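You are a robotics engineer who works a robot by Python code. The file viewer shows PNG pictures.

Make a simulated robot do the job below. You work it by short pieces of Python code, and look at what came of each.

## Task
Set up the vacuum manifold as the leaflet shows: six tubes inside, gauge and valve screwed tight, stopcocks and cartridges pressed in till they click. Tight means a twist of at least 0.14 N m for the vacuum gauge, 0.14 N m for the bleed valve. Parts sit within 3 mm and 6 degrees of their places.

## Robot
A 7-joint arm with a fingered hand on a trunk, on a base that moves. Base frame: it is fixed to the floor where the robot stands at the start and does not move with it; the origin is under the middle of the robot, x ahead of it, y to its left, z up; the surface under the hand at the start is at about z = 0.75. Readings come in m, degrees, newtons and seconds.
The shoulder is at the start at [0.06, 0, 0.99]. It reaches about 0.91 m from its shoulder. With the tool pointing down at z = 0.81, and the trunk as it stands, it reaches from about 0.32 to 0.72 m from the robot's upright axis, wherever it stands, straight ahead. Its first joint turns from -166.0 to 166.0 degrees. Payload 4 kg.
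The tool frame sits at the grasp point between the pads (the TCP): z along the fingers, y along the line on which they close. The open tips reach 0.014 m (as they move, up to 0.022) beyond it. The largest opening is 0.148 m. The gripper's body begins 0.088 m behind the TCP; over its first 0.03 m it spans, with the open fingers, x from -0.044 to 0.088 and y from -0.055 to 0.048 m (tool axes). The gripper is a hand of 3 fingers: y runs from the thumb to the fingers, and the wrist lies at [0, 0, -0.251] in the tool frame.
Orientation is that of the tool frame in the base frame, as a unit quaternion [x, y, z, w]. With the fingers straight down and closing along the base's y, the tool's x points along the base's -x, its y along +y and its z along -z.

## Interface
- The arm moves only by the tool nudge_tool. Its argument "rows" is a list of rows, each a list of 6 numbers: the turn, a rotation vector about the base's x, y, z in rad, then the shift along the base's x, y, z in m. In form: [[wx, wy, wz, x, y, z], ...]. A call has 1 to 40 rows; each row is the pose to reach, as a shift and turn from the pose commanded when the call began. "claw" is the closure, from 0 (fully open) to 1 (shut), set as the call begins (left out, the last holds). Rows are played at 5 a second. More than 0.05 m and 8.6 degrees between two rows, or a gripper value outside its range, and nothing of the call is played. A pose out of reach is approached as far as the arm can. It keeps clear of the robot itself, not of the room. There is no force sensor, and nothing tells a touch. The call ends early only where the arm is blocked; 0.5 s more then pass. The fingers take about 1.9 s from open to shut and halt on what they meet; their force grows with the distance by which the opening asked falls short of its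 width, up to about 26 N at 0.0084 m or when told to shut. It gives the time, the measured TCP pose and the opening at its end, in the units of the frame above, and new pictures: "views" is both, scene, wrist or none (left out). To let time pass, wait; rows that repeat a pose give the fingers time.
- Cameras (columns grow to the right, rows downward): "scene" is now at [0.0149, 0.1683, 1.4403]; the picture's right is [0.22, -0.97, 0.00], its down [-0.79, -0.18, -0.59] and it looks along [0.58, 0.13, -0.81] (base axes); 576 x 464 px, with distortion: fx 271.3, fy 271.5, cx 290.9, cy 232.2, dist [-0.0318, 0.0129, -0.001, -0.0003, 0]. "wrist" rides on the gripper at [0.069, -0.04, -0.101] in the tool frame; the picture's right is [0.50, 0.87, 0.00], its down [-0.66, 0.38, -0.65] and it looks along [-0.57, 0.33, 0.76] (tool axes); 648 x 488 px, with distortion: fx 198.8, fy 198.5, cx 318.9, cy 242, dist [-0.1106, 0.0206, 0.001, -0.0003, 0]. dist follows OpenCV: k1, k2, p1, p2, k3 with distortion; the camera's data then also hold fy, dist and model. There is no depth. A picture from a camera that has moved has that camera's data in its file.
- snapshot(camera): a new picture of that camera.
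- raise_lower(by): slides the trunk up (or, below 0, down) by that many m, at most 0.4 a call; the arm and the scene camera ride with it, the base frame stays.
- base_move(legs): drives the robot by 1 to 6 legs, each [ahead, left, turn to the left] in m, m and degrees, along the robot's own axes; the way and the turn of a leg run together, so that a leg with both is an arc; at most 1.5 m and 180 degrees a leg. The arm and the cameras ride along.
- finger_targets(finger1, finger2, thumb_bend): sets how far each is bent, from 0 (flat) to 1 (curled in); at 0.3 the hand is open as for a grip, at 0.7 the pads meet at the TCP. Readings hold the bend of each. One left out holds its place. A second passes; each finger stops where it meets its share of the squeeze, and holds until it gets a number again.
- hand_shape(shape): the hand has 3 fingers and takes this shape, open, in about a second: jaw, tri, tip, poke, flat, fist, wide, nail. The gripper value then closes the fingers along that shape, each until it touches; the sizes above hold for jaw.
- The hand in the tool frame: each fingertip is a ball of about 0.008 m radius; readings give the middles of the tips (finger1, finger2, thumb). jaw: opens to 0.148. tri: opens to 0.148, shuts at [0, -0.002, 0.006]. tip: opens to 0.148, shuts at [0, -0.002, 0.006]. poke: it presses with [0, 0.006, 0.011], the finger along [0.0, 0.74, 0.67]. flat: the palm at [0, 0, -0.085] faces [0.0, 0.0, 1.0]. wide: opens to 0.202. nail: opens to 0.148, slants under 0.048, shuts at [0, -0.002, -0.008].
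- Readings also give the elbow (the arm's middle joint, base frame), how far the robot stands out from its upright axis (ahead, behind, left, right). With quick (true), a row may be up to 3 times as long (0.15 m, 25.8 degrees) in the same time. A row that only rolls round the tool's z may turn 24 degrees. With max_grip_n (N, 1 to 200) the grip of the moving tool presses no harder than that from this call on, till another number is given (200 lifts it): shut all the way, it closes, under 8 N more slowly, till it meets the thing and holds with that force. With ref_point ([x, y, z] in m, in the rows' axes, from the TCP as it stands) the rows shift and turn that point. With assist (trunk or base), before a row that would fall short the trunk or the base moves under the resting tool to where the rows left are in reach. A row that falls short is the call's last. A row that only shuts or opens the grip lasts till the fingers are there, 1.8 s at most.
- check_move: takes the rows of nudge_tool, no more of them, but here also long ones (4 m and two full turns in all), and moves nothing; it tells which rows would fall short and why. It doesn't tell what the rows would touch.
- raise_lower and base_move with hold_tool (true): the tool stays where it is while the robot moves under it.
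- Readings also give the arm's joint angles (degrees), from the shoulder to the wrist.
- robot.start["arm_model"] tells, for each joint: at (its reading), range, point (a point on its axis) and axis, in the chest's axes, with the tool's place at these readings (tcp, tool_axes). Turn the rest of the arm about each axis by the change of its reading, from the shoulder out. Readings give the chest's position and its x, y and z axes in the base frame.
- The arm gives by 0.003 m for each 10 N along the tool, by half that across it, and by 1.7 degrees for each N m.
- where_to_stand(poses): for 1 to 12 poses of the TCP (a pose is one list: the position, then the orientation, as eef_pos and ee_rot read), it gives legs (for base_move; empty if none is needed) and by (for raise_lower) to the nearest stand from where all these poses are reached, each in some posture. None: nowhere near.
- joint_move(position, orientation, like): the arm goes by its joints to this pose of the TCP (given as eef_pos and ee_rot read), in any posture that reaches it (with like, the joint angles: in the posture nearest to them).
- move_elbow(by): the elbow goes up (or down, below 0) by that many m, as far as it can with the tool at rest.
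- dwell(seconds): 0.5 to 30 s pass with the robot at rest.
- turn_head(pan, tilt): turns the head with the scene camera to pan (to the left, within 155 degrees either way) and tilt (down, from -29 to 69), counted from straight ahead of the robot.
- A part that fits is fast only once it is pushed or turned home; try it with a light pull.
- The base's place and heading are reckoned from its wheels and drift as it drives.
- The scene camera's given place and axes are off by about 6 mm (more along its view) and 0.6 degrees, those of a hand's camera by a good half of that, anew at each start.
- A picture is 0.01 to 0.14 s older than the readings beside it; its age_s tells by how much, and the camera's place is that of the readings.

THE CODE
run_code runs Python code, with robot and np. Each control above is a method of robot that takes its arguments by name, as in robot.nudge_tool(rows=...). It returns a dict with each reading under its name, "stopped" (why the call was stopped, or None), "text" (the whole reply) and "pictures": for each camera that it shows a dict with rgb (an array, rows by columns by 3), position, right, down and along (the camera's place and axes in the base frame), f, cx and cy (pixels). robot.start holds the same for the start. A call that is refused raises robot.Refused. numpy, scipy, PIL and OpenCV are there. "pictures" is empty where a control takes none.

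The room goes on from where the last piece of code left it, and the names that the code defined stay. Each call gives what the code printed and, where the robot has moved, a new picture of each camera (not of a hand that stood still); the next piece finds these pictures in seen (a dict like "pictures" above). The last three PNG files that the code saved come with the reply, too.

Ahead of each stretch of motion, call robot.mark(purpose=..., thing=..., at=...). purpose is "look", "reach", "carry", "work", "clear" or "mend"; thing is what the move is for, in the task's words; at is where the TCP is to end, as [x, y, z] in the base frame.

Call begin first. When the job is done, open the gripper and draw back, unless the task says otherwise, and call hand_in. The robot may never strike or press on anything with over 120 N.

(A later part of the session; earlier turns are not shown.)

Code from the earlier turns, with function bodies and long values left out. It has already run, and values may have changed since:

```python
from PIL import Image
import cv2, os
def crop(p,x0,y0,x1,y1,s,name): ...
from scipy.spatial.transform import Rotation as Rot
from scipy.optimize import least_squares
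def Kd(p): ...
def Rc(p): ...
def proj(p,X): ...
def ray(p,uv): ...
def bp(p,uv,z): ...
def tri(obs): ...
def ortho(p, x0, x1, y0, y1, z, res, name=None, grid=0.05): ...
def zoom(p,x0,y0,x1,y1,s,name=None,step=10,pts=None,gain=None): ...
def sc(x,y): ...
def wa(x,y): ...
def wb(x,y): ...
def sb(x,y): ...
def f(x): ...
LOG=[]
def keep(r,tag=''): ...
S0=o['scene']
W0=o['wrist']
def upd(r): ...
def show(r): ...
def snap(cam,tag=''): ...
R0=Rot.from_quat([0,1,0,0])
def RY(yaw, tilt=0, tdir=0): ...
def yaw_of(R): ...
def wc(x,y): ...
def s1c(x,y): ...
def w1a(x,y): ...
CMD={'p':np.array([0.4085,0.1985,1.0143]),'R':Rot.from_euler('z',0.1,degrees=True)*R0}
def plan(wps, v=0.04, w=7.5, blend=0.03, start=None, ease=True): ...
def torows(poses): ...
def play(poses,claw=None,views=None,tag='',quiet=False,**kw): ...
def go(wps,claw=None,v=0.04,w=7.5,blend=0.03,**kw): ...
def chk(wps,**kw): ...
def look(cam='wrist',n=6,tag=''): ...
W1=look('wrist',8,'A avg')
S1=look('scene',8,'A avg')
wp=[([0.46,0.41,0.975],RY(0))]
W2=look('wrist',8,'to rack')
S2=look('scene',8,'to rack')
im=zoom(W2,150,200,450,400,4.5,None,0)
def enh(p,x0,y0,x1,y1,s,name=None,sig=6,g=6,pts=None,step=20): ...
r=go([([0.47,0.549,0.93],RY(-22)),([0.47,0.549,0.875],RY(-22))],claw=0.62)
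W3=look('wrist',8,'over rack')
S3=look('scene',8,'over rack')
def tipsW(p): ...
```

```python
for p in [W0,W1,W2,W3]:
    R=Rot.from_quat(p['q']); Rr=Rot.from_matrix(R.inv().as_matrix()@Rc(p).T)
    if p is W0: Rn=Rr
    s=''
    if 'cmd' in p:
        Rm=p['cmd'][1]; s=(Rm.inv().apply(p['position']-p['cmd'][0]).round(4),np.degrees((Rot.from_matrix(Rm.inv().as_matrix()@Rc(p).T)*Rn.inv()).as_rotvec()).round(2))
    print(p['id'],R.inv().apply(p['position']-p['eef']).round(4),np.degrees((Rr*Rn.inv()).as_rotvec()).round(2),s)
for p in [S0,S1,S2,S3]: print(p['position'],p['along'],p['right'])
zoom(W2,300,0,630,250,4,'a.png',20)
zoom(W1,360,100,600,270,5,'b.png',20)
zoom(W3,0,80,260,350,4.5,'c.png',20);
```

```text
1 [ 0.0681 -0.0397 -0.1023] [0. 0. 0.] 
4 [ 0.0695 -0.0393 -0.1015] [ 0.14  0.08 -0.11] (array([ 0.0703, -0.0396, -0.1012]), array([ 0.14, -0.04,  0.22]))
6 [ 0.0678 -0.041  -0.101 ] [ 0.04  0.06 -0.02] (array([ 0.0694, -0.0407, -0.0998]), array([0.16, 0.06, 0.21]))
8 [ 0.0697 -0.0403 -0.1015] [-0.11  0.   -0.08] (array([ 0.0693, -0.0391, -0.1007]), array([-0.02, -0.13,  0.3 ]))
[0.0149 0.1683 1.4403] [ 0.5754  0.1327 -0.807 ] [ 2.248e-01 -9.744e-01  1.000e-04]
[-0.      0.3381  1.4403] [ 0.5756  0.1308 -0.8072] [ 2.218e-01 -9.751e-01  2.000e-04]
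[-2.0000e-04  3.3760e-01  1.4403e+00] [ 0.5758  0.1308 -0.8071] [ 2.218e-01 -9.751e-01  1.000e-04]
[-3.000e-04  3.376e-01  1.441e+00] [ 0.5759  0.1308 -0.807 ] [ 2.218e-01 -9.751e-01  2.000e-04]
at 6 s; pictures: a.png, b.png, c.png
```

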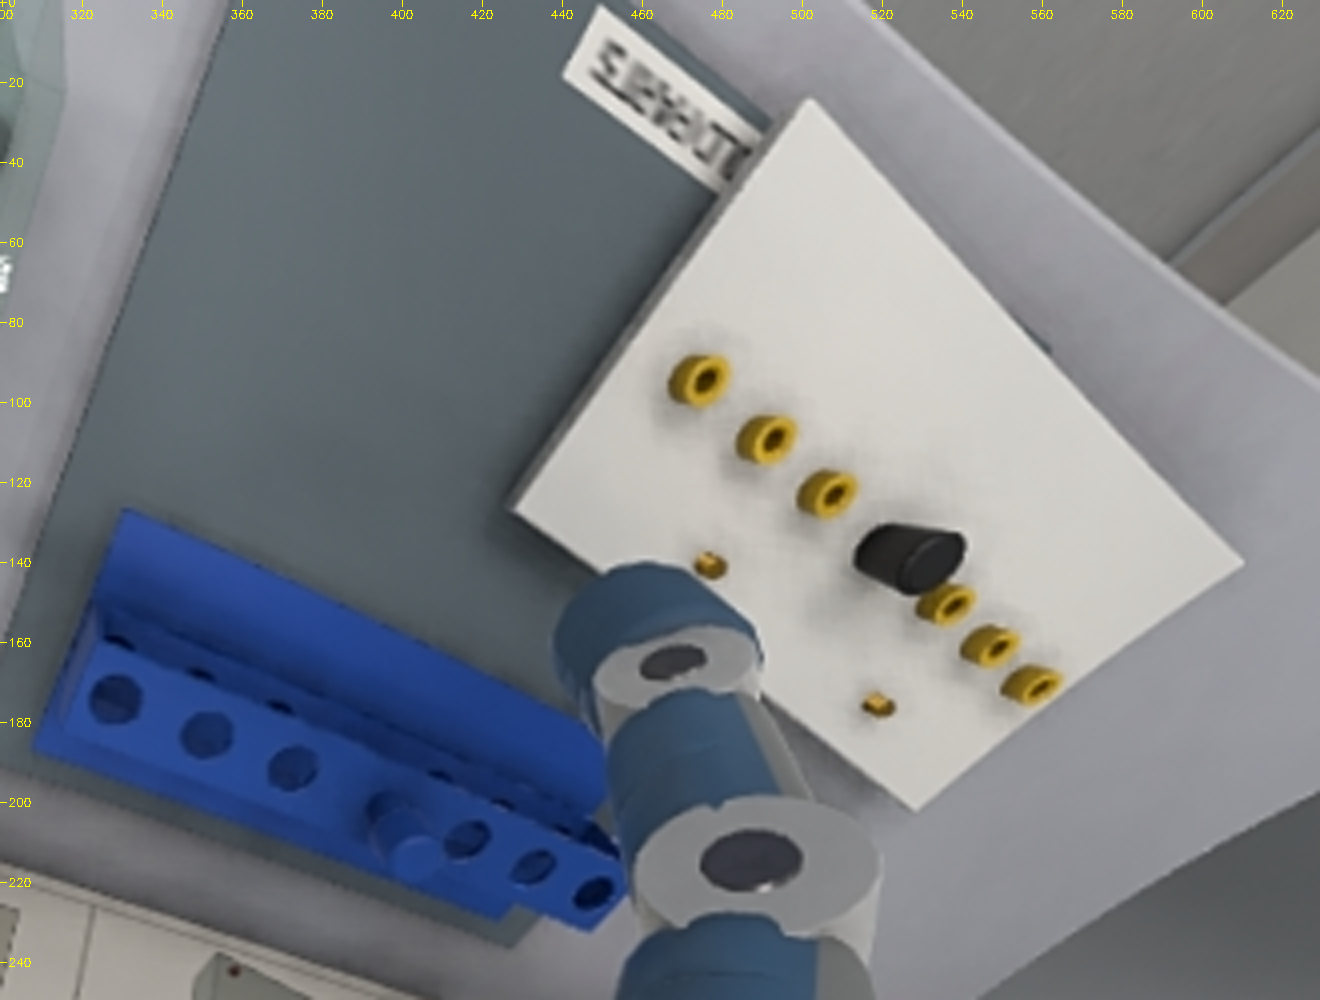

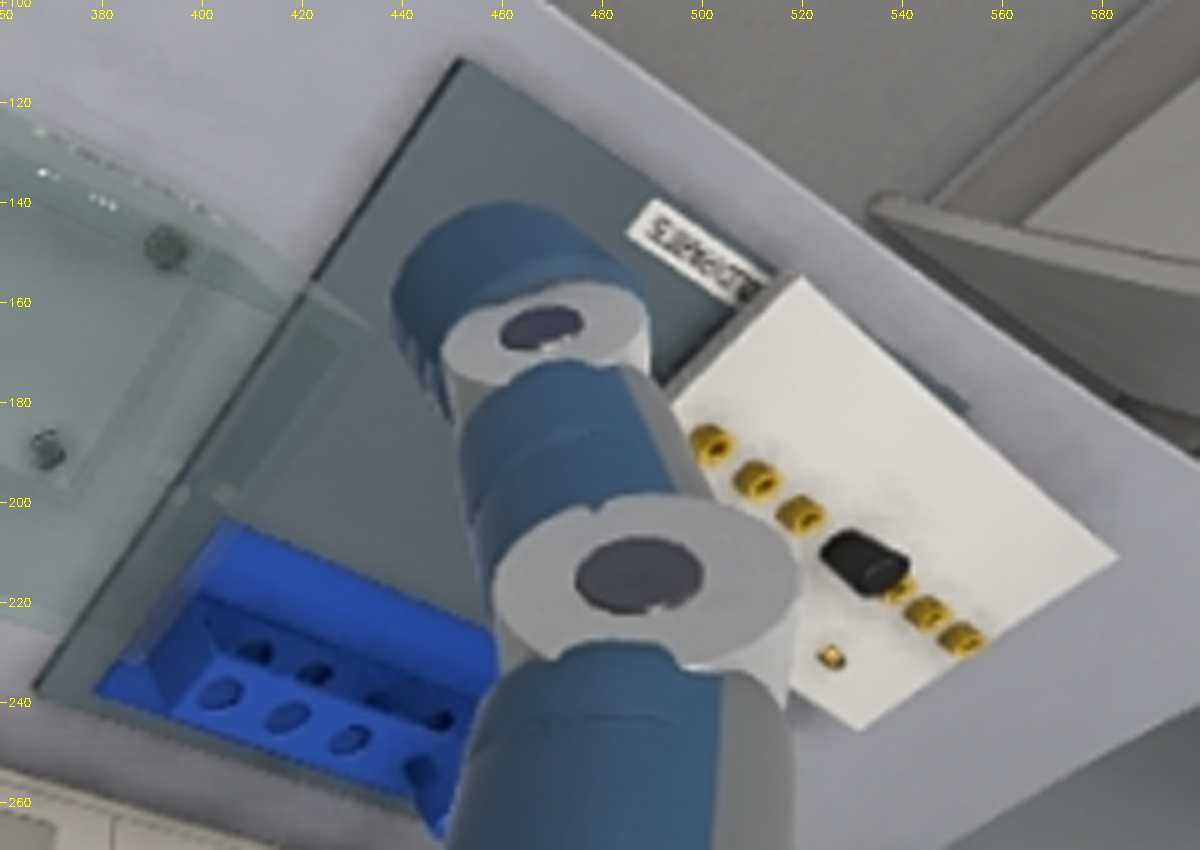

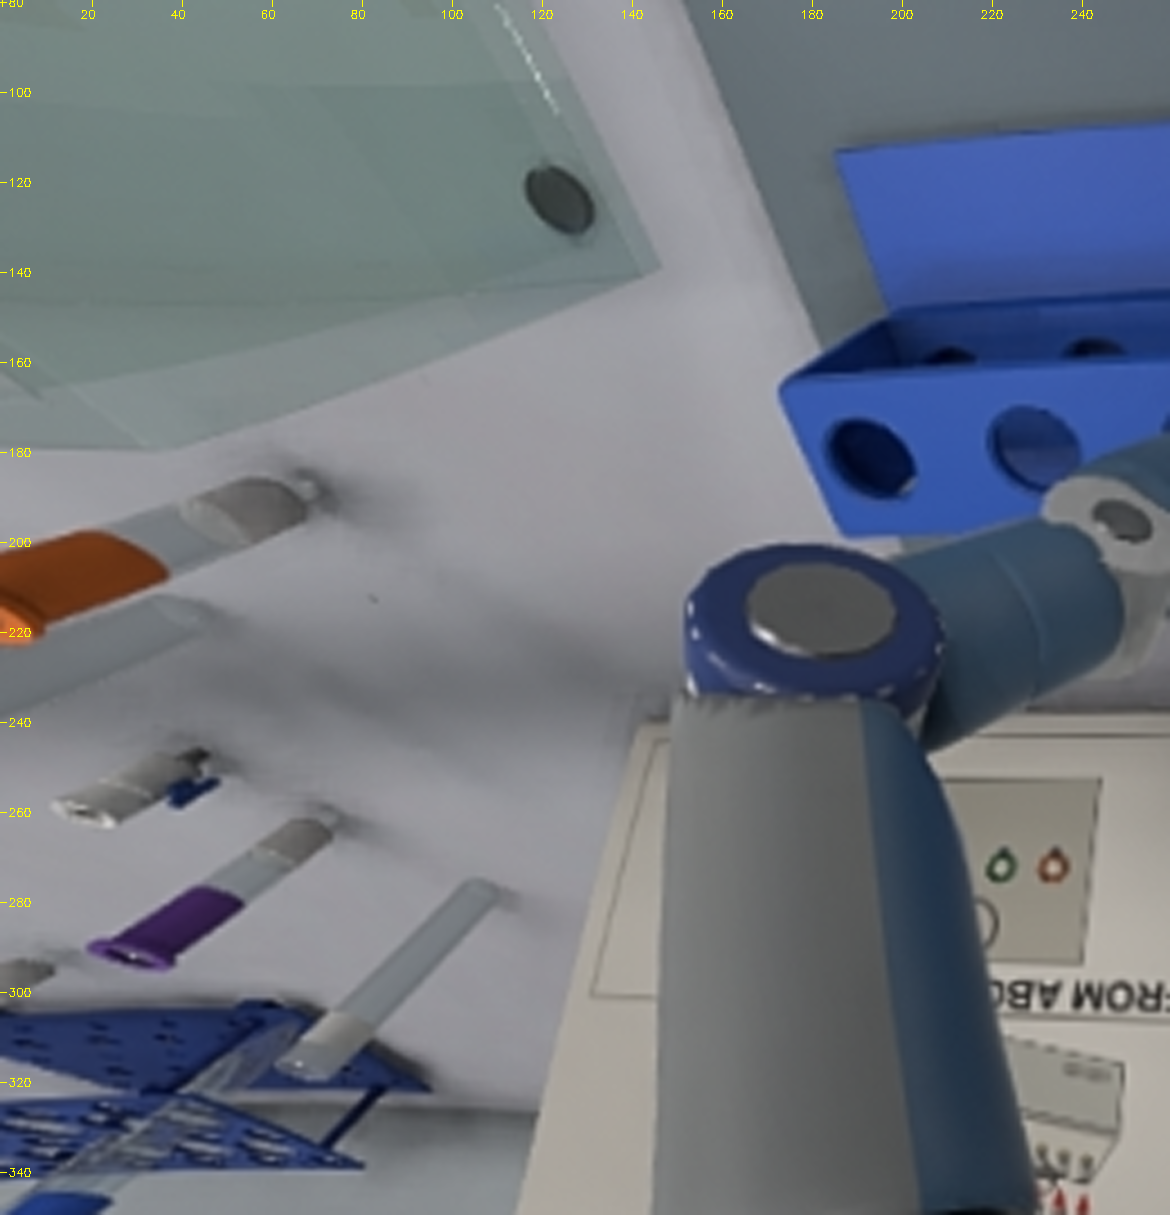

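```python
def mk(x0,y0,s): return lambda x,y:(x0+(x+.5)/s-.5,y0+(y+.5)/s-.5)
OBS={}  # name -> {view id: uv}
def add(name,*pairs):
    for p,uv in zip(pairs[::2],pairs[1::2]): OBS.setdefault(name,{})[p['id']]=np.array(uv,float)
CAL={'wrist':np.zeros(6),'scene':np.zeros(6)}; DR={0:np.zeros(3),1:np.zeros(3)}; VD={}; PT={}
C0=np.array([0.0,0.17,0])
def cal(p,c=None,d=None,vd=None):
    # calibrated camera in world (= odometry frame of stand 1)
    c=CAL[p['cam']] if c is None else c; d=DR.get(p['base'],np.zeros(3)) if d is None else d
    vd=VD.get(p['id'],np.zeros(6)) if vd is None else vd
    R=Rc(p).T; pos=p['position']+R@c[:3]+vd[:3]; R=Rot.from_rotvec(vd[3:]).as_matrix()@R@Rot.from_rotvec(c[3:]).as_matrix()
    Z=Rot.from_rotvec([0,0,d[2]]).as_matrix(); pos=Z@(pos-C0)+C0+[d[0],d[1],0]; R=Z@R
    q=dict(p); q['position']=pos; q['right'],q['down'],q['along']=R.T; return q
FIXZ={}
def BA(sv=(0.0003,0.0007),verbose=True,sig={'wrist':0.4,'scene':0.35},sb=(0.003,0.005)):
    names=[n for n in OBS if len(OBS[n])>=2]; vids=sorted({i for n in names for i in OBS[n]})
    bases=sorted({LOG[i]['base'] for i in vids}-{1})
    for n in names:
        if n not in PT: PT[n]=tri([(cal(LOG[i]),uv) for i,uv in OBS[n].items()])[0]
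    x0=np.r_[CAL['wrist'],CAL['scene'],np.ravel([DR.get(b,np.zeros(3)) for b in bases]),np.ravel([VD.get(i,np.zeros(6)) for i in vids]),np.ravel([PT[n] for n in names])]
    ob=12;ov=ob+3*len(bases);op=ov+6*len(vids)
    byv={i:[k for k,n in enumerate(names) if i in OBS[n]] for i in vids}
    uvs={i:np.array([OBS[names[k]][i] for k in byv[i]]) for i in vids}
    def res(x,raw=False):
        X=x[op:].reshape(-1,3); out=[]
        for j,i in enumerate(vids):
            p=LOG[i]; d=x[ob+3*bases.index(p['base']):][:3] if p['base'] in bases else np.zeros(3)
            q=cal(p,x[:6] if p['cam']=='wrist' else x[6:12],d,x[ov+6*j:ov+6*j+6])
            e=(proj(q,X[byv[i]])-uvs[i])
            if raw: out.append(e); continue
            e=e/sig[p['cam']]; n=np.linalg.norm(e,axis=1,keepdims=True)+1e-9
            out.append((e/n*np.sqrt(2*4*np.log1p(n*n/8))).ravel())
        if raw: return out
        out+=[x[:3]/0.003,x[3:6]/0.006,x[6:9]/0.007,x[9:12]/0.012,(x[ob:ov].reshape(-1,3)/[sb[0],sb[0],sb[1]]).ravel(),(x[ov:op].reshape(-1,6)/([sv[0]]*3+[sv[1]]*3)).ravel()]
        return np.concatenate(out)
    from scipy.sparse import lil_matrix
    m=len(res(x0)); S=lil_matrix((m,len(x0)),dtype=int); r0=0
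    for j,i in enumerate(vids):
        p=LOG[i]; n=2*len(byv[i]); c=0 if p['cam']=='wrist' else 6
        S[r0:r0+n,c:c+6]=1; S[r0:r0+n,ov+6*j:ov+6*j+6]=1
        if p['base'] in bases: b=ob+3*bases.index(p['base']); S[r0:r0+n,b:b+3]=1
        for a,k in enumerate(byv[i]): S[r0+2*a:r0+2*a+2,op+3*k:op+3*k+3]=1
        r0+=n
    for a in range(op): S[r0+a,a]=1
    from scipy.optimize._numdiff import approx_derivative, group_columns
    S=S.tocsr(); G=group_columns(S); x=x0.copy(); lam=1e-3; f=res(x)
    for it in range(30):
        J=approx_derivative(res,x,method='2-point',abs_step=1e-7,sparsity=(S,G),f0=f); H=(J.T@J).toarray(); g=J.T@f
        for _ in range(8):
            dx=-np.linalg.solve(H+lam*np.diag(np.diag(H))*1e-3+1e-6*np.eye(len(x)),g); f2=res(x+dx)
            if f2@f2<f@f: break
            lam*=10
        else: break
        x=x+dx; done=f@f-f2@f2<1e-2; f=f2; lam/=10
        if done: break
    sd=np.sqrt(np.diag(np.linalg.inv(H+1e-6*np.eye(len(x)))))
    CAL['wrist']=x[:6];CAL['scene']=x[6:12]
    for k,b in enumerate(bases): DR[b]=x[ob+3*k:ob+3*k+3]
    for j,i in enumerate(vids): VD[i]=x[ov+6*j:ov+6*j+6]
    for k,n in enumerate(names): PT[n]=x[op+3*k:op+3*k+3].copy()
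    E=res(x,True); bad=[]
    for j,i in enumerate(vids):
        for a,k in enumerate(byv[i]):
            if np.linalg.norm(E[j][a])>1.3: bad.append((names[k],i,E[j][a].round(1).tolist()))
    fm=lambda c:((c[:3]*1000).round(2).tolist(),np.degrees(c[3:]).round(3).tolist())
    print('cost %.1f dof %d'%(f@f,m-len(x)),'wrist',fm(x[:6]),'sd',fm(sd[:6]),'scene',fm(x[6:12]))
    print('drift',{b:((DR[b][:2]*1000).round(1).tolist(),round(float(np.degrees(DR[b][2])),2)) for b in bases})
    if verbose:
        for j,i in enumerate(vids): print(i,LOG[i]['cam'],len(byv[i]),'rms %.2f'%np.sqrt((E[j]**2).mean()),fm(VD[i]))
    print('bad',bad[:30])
    return bad
w2a=mk(300,0,4);w1b=mk(360,100,5);w3c=mk(0,80,4.5);w3a=mk(120,40,3);w2b=mk(120,100,3);w2e=mk(40,0,4);s1e=mk(305,210,9);s3c=mk(200,130,8);s1b=mk(390,120,5);s1a=mk(200,80,6)
add('lidFL',S0,sb(47,338),W0,wb(1102,547),S1,s1c(36,377),W1,w1b(1119,557),W2,w2a(1245,562))
add('lidFR',S0,sb(413,393),W0,wb(919,399),S1,s1c(471,440),W1,w1b(803,276),W2,w2a(812,97))
add('lidBL',S0,sb(134,199),W0,wb(909,644),S1,s1c(114,213),W1,w1b(860,731),W2,w2a(918,811))
add('lidBR',S0,sb(470,245),S1,s1c(511,267),W2,w2a(514,510),W3,(311,25.5))
add('rh6',S0,sb(640,114),S1,s1c(695,112),W1,w1b(221,694),W2,w2a(115,699),W3,w3c(870,458))
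add('rh5',S0,sb(591,110),S1,s1c(640,109),W1,w1b(287,717),W2,w2a(206,735),W3,w3c(1034,448))
add('rh4',S0,sb(545,106),S1,s1c(590,105),W1,w1b(349,739),W2,w2a(293,769))
add('rh3',S0,sb(444,98),S1,s1c(469,97),W2,w2a(467,839),W3,w3a(728,410))
add('rh2',S0,sb(399,96),S1,s1c(418,93),W2,w2a(533,867))
add('rh1',S0,sb(353,94),S1,s1c(368,90),W2,w2a(594,893),W3,w3a(961,413))
add('rbFR',S0,sb(654,206),S1,s1c(711,221),W1,w1b(225,519),W2,w2a(125,508),W3,w3c(836,150))
add('rbFL',S0,sb(339,183),S1,s1c(344,193),W3,w3a(984,204))
add('rbBR',W1,w1b(93,692),W2,w2a(32,750))
add('post',S0,sb(484,74),S1,s1c(525,66),W2,w2a(416,857),W3,w3a(585,474))
add('footBR',W0,wb(141,364),W1,w1a(195,461),W2,w2e(226,150),S1,s1e(850,426),S0,sb(1053,240))
add('footBL',W0,wb(457,490),W1,w1a(772,675),W2,w2e(950,432),W3,w3c(560,200),S1,s1e(168,374),S0,sb(756,216))
add('footFR',W0,wb(215,215),W1,w1a(250,198))
add('footFL',W1,w1a(891,473),W2,w2e(1027,139))
add('orange1',S0,sb(939,105),W0,wb(248,575),W1,w1a(376,797),W2,w2e(445,541),S1,s1e(598,119))
add('purple1',S0,sc(179,233),W0,wa(866,952),W1,wc(602,874),W3,w3c(132,955))
add('green1',S0,sc(20,731),W0,wb(471,144),W1,wc(982,176),S1,s1e(790,768))
add('gauge',S0,sc(400,642),W0,wa(799,414),W1,wc(374,239),S1,s1b(361,779))
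add('ringA1',S0,sc(279,634),W0,wa(929,481),W1,wc(560,325),S1,s1b(229,771))
add('ringB1',S0,sc(268,539),W0,wa(886,605),W1,wc(553,473),S1,s1b(205,674))
add('ringB2',S0,sc(345,545),W0,wa(799,576),W1,wc(457,445),S1,s1b(281,680))
add('ringB3',S0,sc(422,551),W0,wa(709,545),W1,wc(359,414),S1,s1b(359,686))
add('ringB4',S0,sc(498,557),W0,wa(617,514),W1,wc(255,380),S1,s1b(436,691))
add('ringB6',S0,sc(652,569),W0,wa(429,454),S1,s1b(591,702))
add('ringA4',S0,sc(520,652),W0,wa(630,372),W1,wc(197,188),S1,s1b(471,789))
add('ringA6',S0,sc(681,664),W0,wa(418,299))
add('leafBR',S0,sb(866,67),W0,wb(236,630),W1,w1a(463,914),W2,w2b(284,267),W3,w3c(638,722))
add('leafBL',W2,w2b(871,453),W3,w3a(885,591),S1,s1a(145,744))
add('matFR',W0,wb(741,282),W1,w1b(464,59),S1,s1c(729,474),S0,sb(642,424))
add('matBR',W0,wb(419,622),W1,w1b(34,688),W2,w2b(518,265),S1,s1c(752,94),S0,sb(706,99))
BA()
for n in PT: print(n,PT[n].round(4))
```

```text
cost 126.1 dof 170 wrist ([0.43, 2.48, 6.0], [-0.194, -0.333, 0.41]) sd ([1.77, 2.3, 2.38], [0.186, 0.114, 0.156]) scene ([-2.76, -6.38, -14.94], [-0.325, 0.315, -0.379])
drift {0: ([-1.6, -2.3], -0.02)}
0 scene 30 rms 0.27 ([-0.03, 0.04, 0.12], [0.014, -0.005, 0.007])
1 wrist 21 rms 0.32 ([0.01, -0.06, -0.07], [-0.05, -0.004, -0.001])
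4 wrist 25 rms 0.21 ([0.17, 0.05, -0.15], [0.021, -0.023, -0.046])
5 scene 28 rms 0.24 ([0.02, -0.04, -0.09], [-0.016, 0.006, -0.007])
6 wrist 20 rms 0.21 ([-0.25, 0.14, 0.36], [0.037, 0.022, 0.033])
8 wrist 12 rms 0.16 ([0.07, -0.12, -0.17], [-0.005, 0.006, 0.007])
bad [('leafBR', 1, [0.7, -1.2])]
lidFL [0.2207 0.7902 0.7705]
lidFR [0.2425 0.5195 0.7725]
lidBL [0.3391 0.7997 0.7713]
lidBR [0.3616 0.5296 0.7706]
rh6 [0.4808 0.4357 0.8089]
rh5 [0.4756 0.4705 0.8093]
rh4 [0.4712 0.5056 0.8091]
rh3 [0.4596 0.5854 0.8088]
rh2 [0.4552 0.6212 0.8077]
rh1 [0.4499 0.656  0.8074]
rbFR [0.4332 0.4137 0.7587]
rbFL [0.3972 0.6636 0.7588]
rbBR [0.5346 0.4289 0.7564]
post [0.4656 0.5454 0.8453]
footBR [0.4814 0.1077 0.7492]
footBL [0.4492 0.3356 0.7491]
footFR [0.3966 0.0964 0.7509]
footFL [0.3638 0.3239 0.7488]
orange1 [0.5359 0.2111 0.8169]
purple1 [0.6973 0.1002 0.8161]
green1 [0.3149 0.1473 0.8179]
gauge [ 0.4326 -0.052   0.7873]
ringA1 [0.4358 0.0094 0.7642]
ringB1 [0.5003 0.0181 0.7639]
ringB2 [ 0.5076 -0.0276  0.7637]
ringB3 [ 0.5138 -0.0733  0.764 ]
ringB4 [ 0.5201 -0.1188  0.7642]
ringB6 [ 0.5337 -0.211   0.7629]
ringA4 [ 0.4556 -0.1282  0.7643]
ringA6 [ 0.4684 -0.2196  0.7644]
leafBR [0.6175 0.2841 0.7534]
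leafBL [0.5588 0.7018 0.7526]
matFR [0.2644 0.3653 0.7534]
matBR [0.5504 0.4072 0.7518]
at 6 s; pictures: none, as the robot has not moved
```

```python
# nominal camera in tool frame
TC=np.array([0.0693,-0.040,-0.1012])
a30=np.radians(30); el=np.arctan2(0.6533,0.7570)
RTC=np.array([[0.5,0.8660,0],[-0.757*0.8660,0.757*0.5,-0.6534],[-0.6534*0.8660,0.6534*0.5,0.757]]).T
u,s,vt=np.linalg.svd(RTC);RTC=u@vt
def toolpose(p):
    # TCP pose from the camera's reported pose
    R=Rc(p).T@RTC.T; return p['position']-R@TC,Rot.from_matrix(R)
def toolcam(p=None,c=None):
    # calibrated wrist camera in the tool frame
    c=CAL['wrist'] if c is None else c
    q=dict(p if p is not None else W3); q['position']=TC+RTC@c[:3]; R=RTC@Rot.from_rotvec(c[3:]).as_matrix(); q['right'],q['down'],q['along']=R.T; return q
def ball(q,c,r,n=40):
    v=np.array(c)-q['position']; d=np.linalg.norm(v); v/=d; a=np.cross(v,[0.3,0.2,1]);a/=np.linalg.norm(a);b=np.cross(v,a)
    t=np.linspace(0,2*np.pi,n,endpoint=False)[:,None]; return proj(q,c-v*r*r/d+r*np.sqrt(1-(r/d)**2)*(np.cos(t)*a+np.sin(t)*b))
def circ(c,r,n=40,R=None):
    t=np.linspace(0,2*np.pi,n,endpoint=False); X=r*np.c_[np.cos(t),np.sin(t),0*t]
    return np.array(c)+(X if R is None else R.apply(X))
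for p,nm in((W3,'a.png'),(W2,'b.png')):
    q=toolcam(p); pts=np.concatenate([ball(q,np.array(t),0.008) for t in p['tips']])
    if p is W3: zoom(p,220,160,430,310,6,nm,20,pts=pts)
    else: zoom(p,140,125,510,330,3.6,nm,20,pts=pts)
print(toolcam()['position'],toolpose(W3)[0],W3['eef'])
```

```text
[ 0.06449719 -0.03672545 -0.09827904] [0.47066676 0.54942624 0.87471481] [0.4711 0.5492 0.8743]
at 6 s; pictures: a.png, b.png
```

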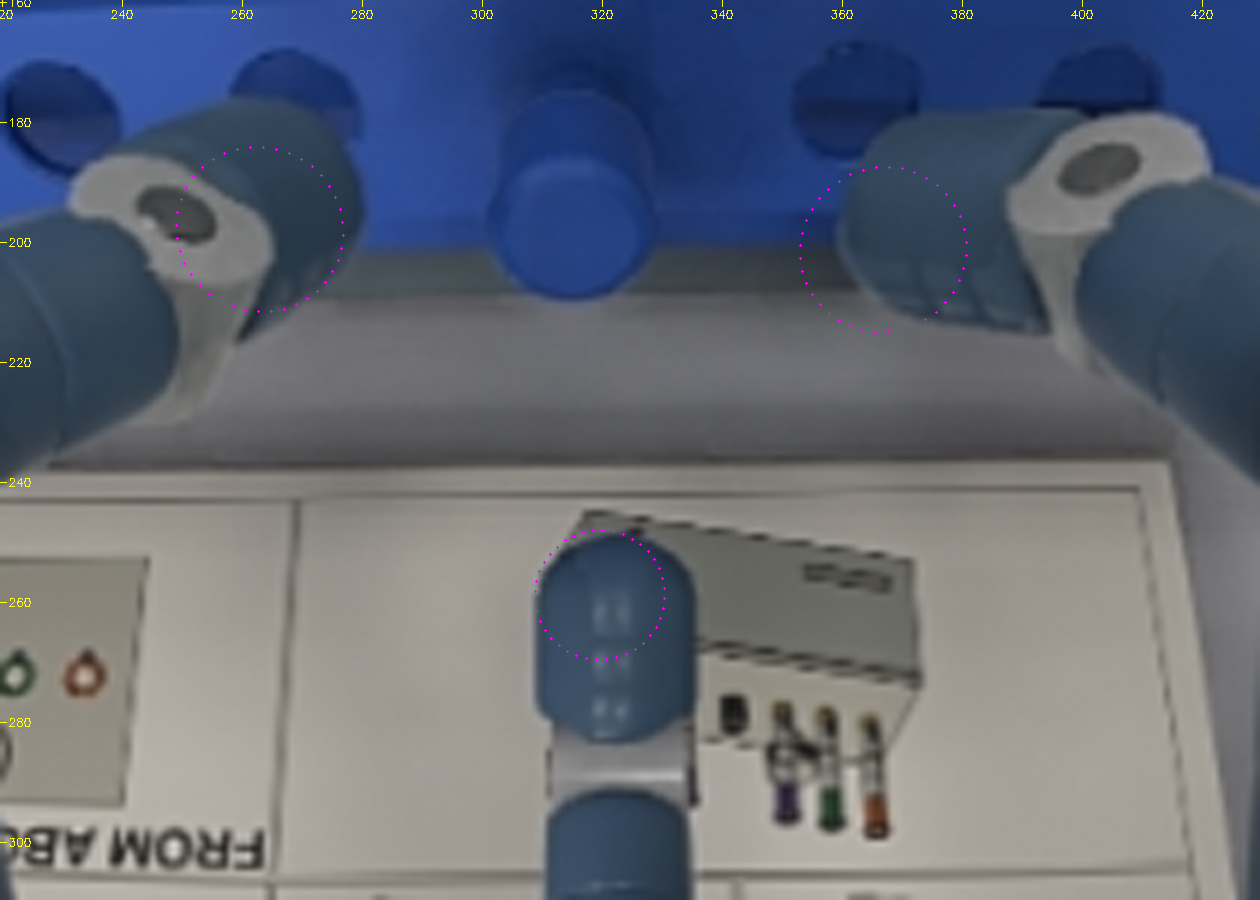

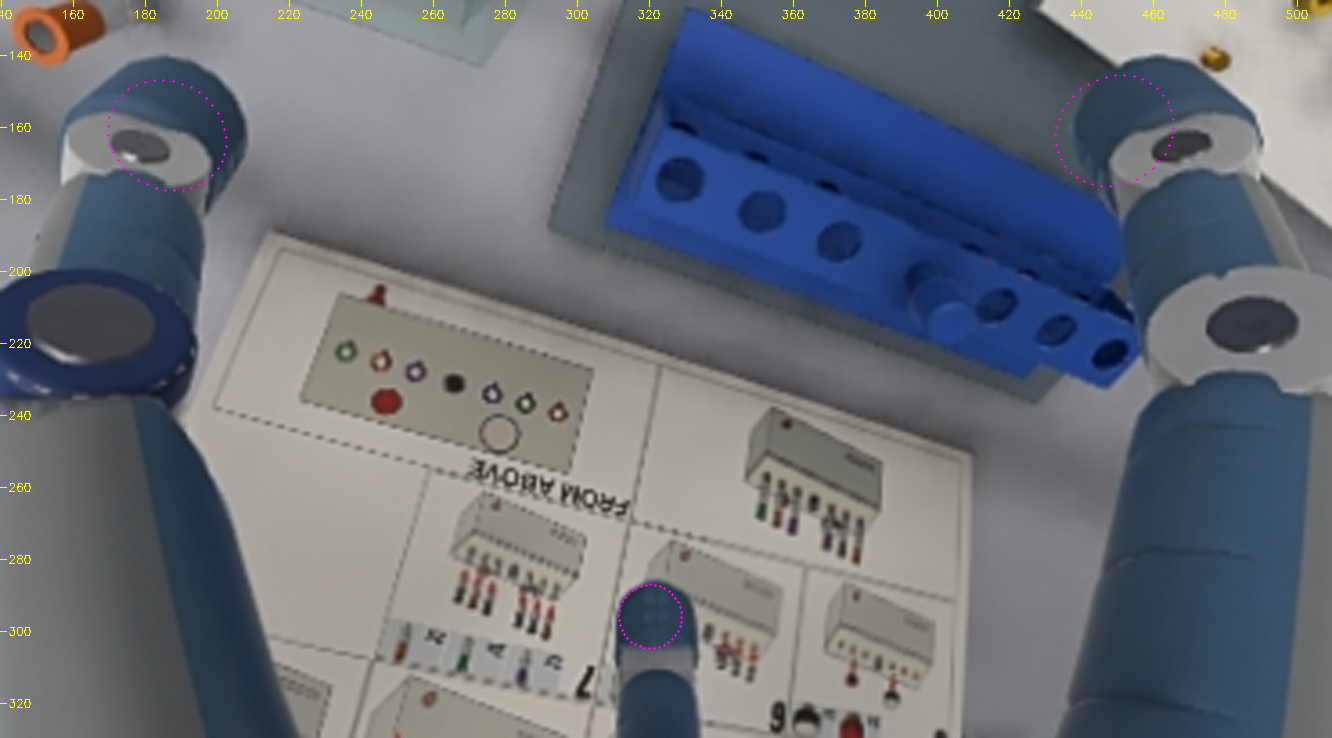

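```python
import inspect
PRI={'m':np.array([-0.0017,0,0.002]),'s':np.array([0.0004,0.003,0.004])}
def BA(sv=(0.0003,0.0007),verbose=True,sig={'wrist':0.3,'scene':0.3},sb=(0.004,0.005),views=None):
    ok=(lambda i:True) if views is None else (lambda i:i in views)
    names=[n for n in OBS if len([i for i in OBS[n] if ok(i)])>=2]; vids=sorted({i for n in names for i in OBS[n] if ok(i)})
    bases=sorted({LOG[i]['base'] for i in vids}-{1})
    for n in names:
        if n not in PT: PT[n]=tri([(cal(LOG[i]),uv) for i,uv in OBS[n].items()])[0]
    x0=np.r_[CAL['wrist'],CAL['scene'],np.ravel([DR.get(b,np.zeros(3)) for b in bases]),np.ravel([VD.get(i,np.zeros(6)) for i in vids]),np.ravel([PT[n] for n in names])]
    ob=12;ov=ob+3*len(bases);op=ov+6*len(vids)
    byv={i:[k for k,n in enumerate(names) if i in OBS[n]] for i in vids}
    uvs={i:np.array([OBS[names[k]][i] for k in byv[i]]) for i in vids}
    def res(x,raw=False):
        X=x[op:].reshape(-1,3); out=[]
        for j,i in enumerate(vids):
            p=LOG[i]; d=x[ob+3*bases.index(p['base']):][:3] if p['base'] in bases else np.zeros(3)
            q=cal(p,x[:6] if p['cam']=='wrist' else x[6:12],d,x[ov+6*j:ov+6*j+6])
            e=(proj(q,X[byv[i]])-uvs[i])
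            if raw: out.append(e); continue
            e=e/sig[p['cam']]; n=np.linalg.norm(e,axis=1,keepdims=True)+1e-9
            out.append((e/n*np.sqrt(2*4*np.log1p(n*n/8))).ravel())
        if raw: return out
        out+=[(x[:3]-PRI['m'])/PRI['s'],x[3:6]/0.006,x[6:9]/0.008,x[9:12]/0.012,(x[ob:ov].reshape(-1,3)/[sb[0],sb[0],sb[1]]).ravel(),(x[ov:op].reshape(-1,6)/([sv[0]]*3+[sv[1]]*3)).ravel()]
        return np.concatenate(out)
    from scipy.sparse import lil_matrix
    m=len(res(x0)); S=lil_matrix((m,len(x0)),dtype=int); r0=0
    for j,i in enumerate(vids):
        p=LOG[i]; n=2*len(byv[i]); c=0 if p['cam']=='wrist' else 6
        S[r0:r0+n,c:c+6]=1; S[r0:r0+n,ov+6*j:ov+6*j+6]=1
        if p['base'] in bases: b=ob+3*bases.index(p['base']); S[r0:r0+n,b:b+3]=1
        for a,k in enumerate(byv[i]): S[r0+2*a:r0+2*a+2,op+3*k:op+3*k+3]=1
        r0+=n
    for a in range(op): S[r0+a,a]=1
    from scipy.optimize._numdiff import approx_derivative, group_columns
    S=S.tocsr(); G=group_columns(S); x=x0.copy(); lam=1e-3; f=res(x)
    for it in range(30):
        J=approx_derivative(res,x,method='2-point',abs_step=1e-7,sparsity=(S,G),f0=f); H=(J.T@J).toarray(); g=J.T@f
        for _ in range(8):
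            dx=-np.linalg.solve(H+lam*np.diag(np.diag(H))*1e-3+1e-6*np.eye(len(x)),g); f2=res(x+dx)
            if f2@f2<f@f: break
            lam*=10
        else: break
        x=x+dx; done=f@f-f2@f2<1e-2; f=f2; lam/=10
        if done: break
    sd=np.sqrt(np.diag(np.linalg.inv(H+1e-6*np.eye(len(x)))))
    CAL['wrist']=x[:6];CAL['scene']=x[6:12]
    for k,b in enumerate(bases): DR[b]=x[ob+3*k:ob+3*k+3]
    for j,i in enumerate(vids): VD[i]=x[ov+6*j:ov+6*j+6]
    for k,n in enumerate(names): PT[n]=x[op+3*k:op+3*k+3].copy()
    E=res(x,True); bad=[]
    for j,i in enumerate(vids):
        for a,k in enumerate(byv[i]):
            if np.linalg.norm(E[j][a])>1.3: bad.append((names[k],i,E[j][a].round(1).tolist()))
    fm=lambda c:((c[:3]*1000).round(2).tolist(),np.degrees(c[3:]).round(3).tolist())
    print('cost %.1f dof %d'%(f@f,m-len(x)),'wrist',fm(x[:6]),'sd',fm(sd[:6]),'scene',fm(x[6:12]))
    print('drift',{b:((DR[b][:2]*1000).round(1).tolist(),round(float(np.degrees(DR[b][2])),2)) for b in bases})
    if verbose:
        for j,i in enumerate(vids):
            if verbose is True or i>=verbose: print(i,LOG[i]['cam'],len(byv[i]),'rms %.2f'%np.sqrt((E[j]**2).mean()),fm(VD[i]))
    print('bad',bad[:30])
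    return bad
add('rimBLo',W2,w2e(936,573),W3,w3c(160,451),S1,s1e(139,139))
add('rimFLo',W1,w1a(1107,560))
add('botBLo',W1,w1a(797,730),W2,w2e(989,493),W3,w3c(662,267))
BA(verbose=False)
for n in ['post','rh1','rh6','rimBLo','botBLo','footBR','footBL','footFR','footFL','rbFR','rbFL','rbBR']: print(n,PT[n].round(4))
class Fr:
    def __init__(s,x,y,yaw): s.c=np.array([x,y,0.]); s.yaw=yaw; s.R=Rot.from_euler('z',yaw,degrees=True)
    def w(s,X): return s.R.apply(np.array(X,float))+s.c
    def l(s,X): return s.R.inv().apply(np.array(X,float)-s.c)
def fitfr(names,loc):
    X=np.array([PT[n][:2] for n in names]); 
    f=lambda x:(Fr(*x).w(np.c_[loc,np.zeros(len(loc))])[:,:2]-X).ravel()
    r=least_squares(f,[*X.mean(0),8]); return Fr(*r.x)
CH=fitfr(['footBR','footBL','footFR','footFL'],[[.043,-.115],[.043,.115],[-.043,-.115],[-.043,.115]]); print(CH.c,CH.yaw,CH.l(PT['rimBLo']),CH.l(PT['botBLo']))
RK=fitfr(['rh%d'%i for i in range(1,7)],[[0,y] for y in (.111,.0755,.04,-.04,-.0755,-.111)]); print(RK.c,RK.yaw)
for n in ['post','rbFR','rbFL','rbBR']+['rh%d'%i for i in range(1,7)]: print(n,RK.l(PT[n]).round(4))
zr=PT['rimBLo'][2]
print('inner rim',CH.l(bp(cal(W2),[w2e(914,531)],zr)),CH.l(bp(cal(W1),[w1a(1066,572),w1a(92,157),w1a(1107,560)],zr)))
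```

```text
cost 187.9 dof 176 wrist ([-1.66, 1.68, 9.23], [-0.065, -0.268, 0.473]) sd ([0.39, 2.37, 2.83], [0.161, 0.086, 0.146]) scene ([-0.77, -8.38, -11.04], [-0.521, 0.286, -0.338])
drift {0: ([-1.7, -2.1], -0.02)}
bad [('leafBR', 1, [0.7, -1.2]), ('botBLo', 6, [0.5, 1.4])]
post [0.4668 0.5437 0.8429]
rh1 [0.4512 0.6541 0.8049]
rh6 [0.482  0.4345 0.8062]
rimBLo [0.464  0.3568 0.8569]
botBLo [0.4635 0.3568 0.749 ]
footBR [0.4827 0.1069 0.7462]
footBL [0.4504 0.3345 0.7463]
footFR [0.3979 0.0955 0.7481]
footFL [0.3652 0.3229 0.746 ]
rbFR [0.4344 0.4126 0.7561]
rbFL [0.3985 0.6619 0.7564]
rbBR [0.536  0.4279 0.753 ]
[0.42405435 0.21492909 0.        ] 8.077683392207835 [0.0595258  0.13479492 0.85694754] [0.05898665 0.13489731 0.74896747]
[0.46667812 0.54419205 0.        ] 7.949075479691898
post [ 0.000e+00 -5.000e-04  8.429e-01]
rbFR [-0.0501 -0.1259  0.7561]
rbFL [-0.0512  0.126   0.7564]
rbBR [ 0.0525 -0.1248  0.753 ]
rh1 [-1.000e-04  1.110e-01  8.049e-01]
rh2 [3.000e-04 7.600e-02 8.052e-01]
rh3 [-3.000e-04  3.990e-02  8.064e-01]
rh4 [ 4.000e-04 -4.030e-02  8.062e-01]
rh5 [-3.000e-04 -7.580e-02  8.065e-01]
rh6 [ 0.     -0.1108  0.8062]
inner rim [[0.05124536 0.12721376 0.85694754]] [[-0.05308438  0.12493299  0.85694754]
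 [-0.0522464  -0.12663283  0.85694754]
 [-0.06035723  0.133206    0.85694754]]
at 6 s; pictures: none, as the robot has not moved
```

```python
def gc(tips):
    T=np.array(tips)[:,:2]; A=2*(T[1:]-T[0]); b=(T[1:]**2).sum(1)-(T[0]**2).sum(); c=np.linalg.solve(A,b)
    return c,np.linalg.norm(T[0]-c)
def hold(n=1): return [(CMD['p'].copy(),CMD['R'])]*n
R=RY(-22); tgt=np.array([0.4667,0.5440,0.828])-R.apply([0,-0.002,0])
robot.mark(purpose='reach',thing='tube rack',at=tgt.tolist())
go([(tgt,R)],v=0.02)
W4=look('wrist',6,'at rack')
r=play(hold(1),claw=1.0,max_grip_n=26); print(r['fingertips'],r['bend'],gc(r['fingertips']))
W5=look('wrist',6,'rack gripped')
zoom(W4,100,60,540,300,3,'a.png',20); zoom(W5,100,60,540,300,3,'b.png',20);
```

```text
t 7.0 cmd [0.4674 0.5459 0.828 ] err mm [ 1.3 -1.6  0.7] deg [-0.13 -0.09 -0.26] w 0.0559 J [-44.7, 45.3, -5.0, 73.4, 3.9, 61.4, -28.5] chest z 0.9905
t 9.7 cmd [0.4674 0.5459 0.828 ] err mm [ 0.3 -0.2  2.2] deg [-0.13 -0.09 -0.26] w 0.0099 J [-44.8, 45.3, -5.0, 73.2, 3.9, 61.6, -28.4] chest z 0.9905
[[0.01, 0.0065, 0.0062], [-0.0073, 0.0052, 0.0045], [-0.0004, -0.0142, 0.0046]] [0.68, 0.7, 0.66] (array([ 0.00197214, -0.00242924]), np.float64(0.012007408437302093))
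at 10 s; pictures: scene, wrist, a.png, b.png
```

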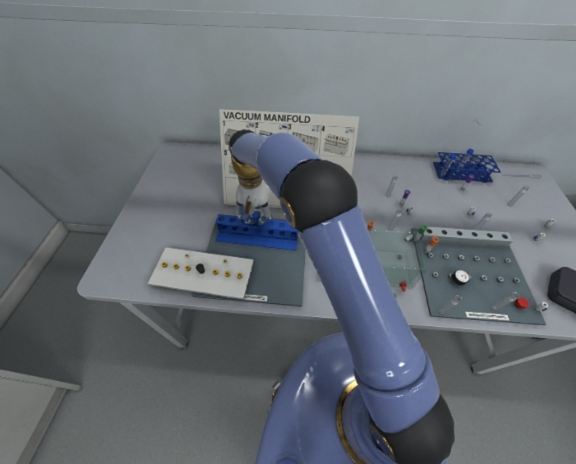

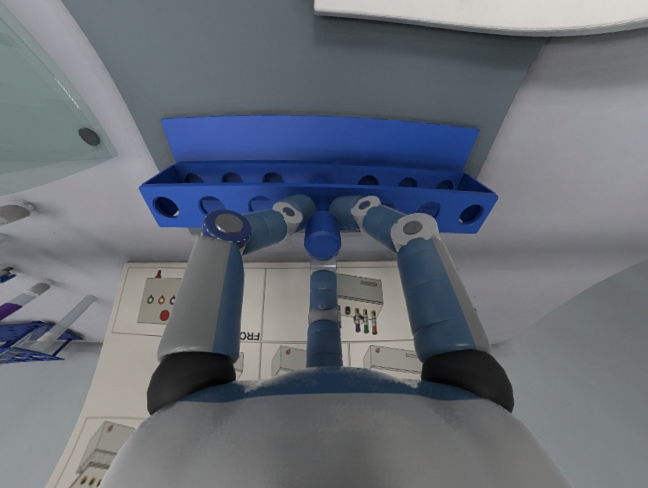

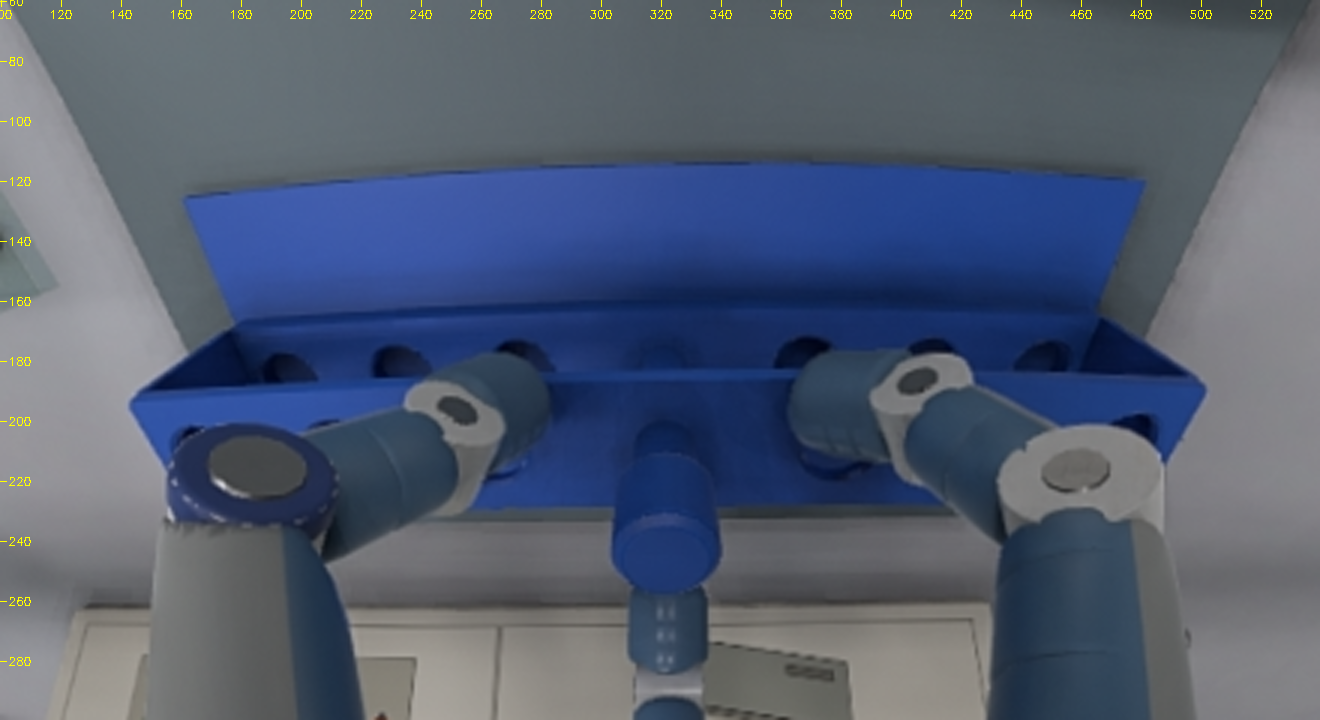

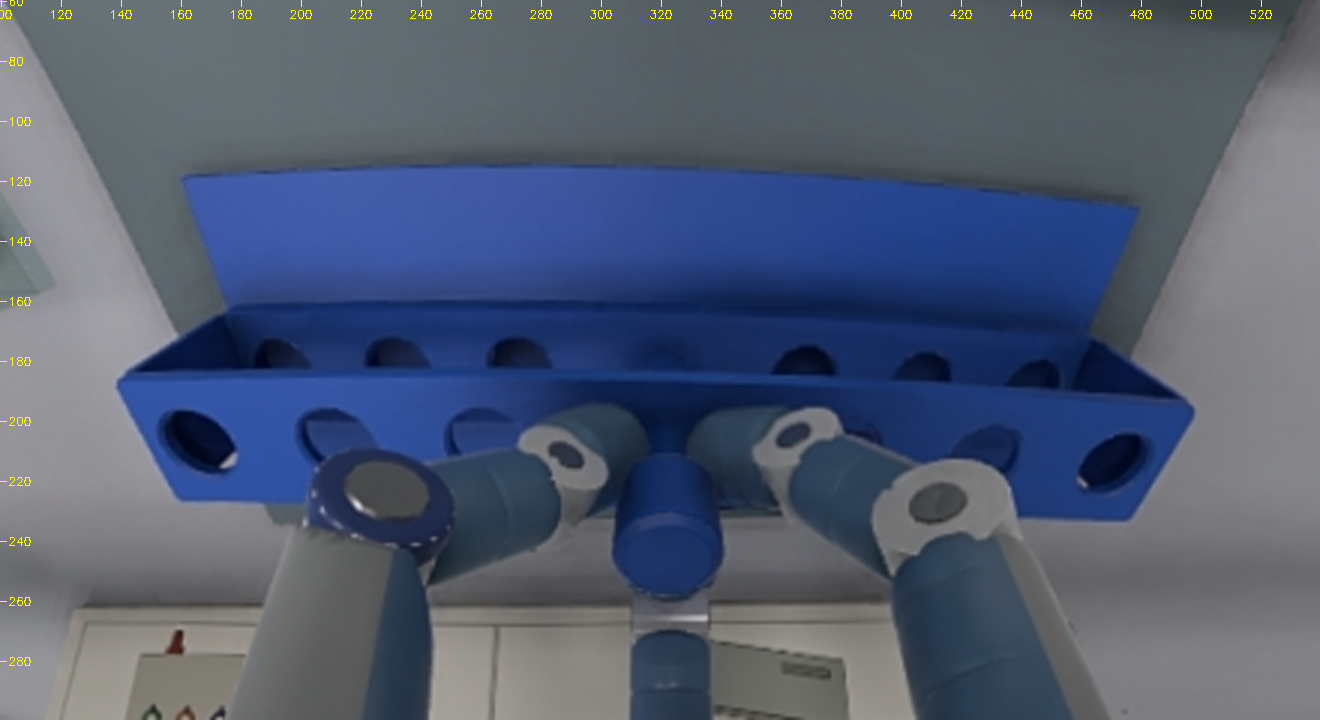

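```python
R=RY(-19); tgt=np.array([0.4241,0.2149,0.955])-R.apply([0,-0.002,0])
robot.mark(purpose='carry',thing='tube rack',at=[0.424,0.217,0.835])
r=go([(CMD['p']+[0,0,0.03],CMD['R'],0.02),(CMD['p']+[-0.005,-0.02,0.135],RY(-21)),(tgt+[0,0,0.008],R),(tgt,R)],blend=0.02)
print(r['fingertips'],gc(r['fingertips']))
W6=look('wrist',8,'rack over chamber'); S6=look('scene',8,'rack over chamber')
zoom(W6,100,40,540,300,3,'a.png',20); enh(W6,100,40,540,300,3,'b.png'); zoom(S6,300,170,450,300,8,'c.png',20);
```

```text
t 12.8 cmd [0.4248 0.2168 0.955 ] err mm [-2.3  0.9  0.6] deg [ 0.13  0.09 -0.23] w 0.0105 J [-18.7, 7.0, -12.3, 110.0, 1.9, 63.3, -65.2] chest z 0.9905
[[0.0106, 0.0066, 0.0055], [-0.0073, 0.0052, 0.0045], [0.0001, -0.0123, 0.0051]] (array([ 0.00219737, -0.00109854]), np.float64(0.011396125516478145))
at 13 s; pictures: scene, wrist, a.png, b.png, c.png
```

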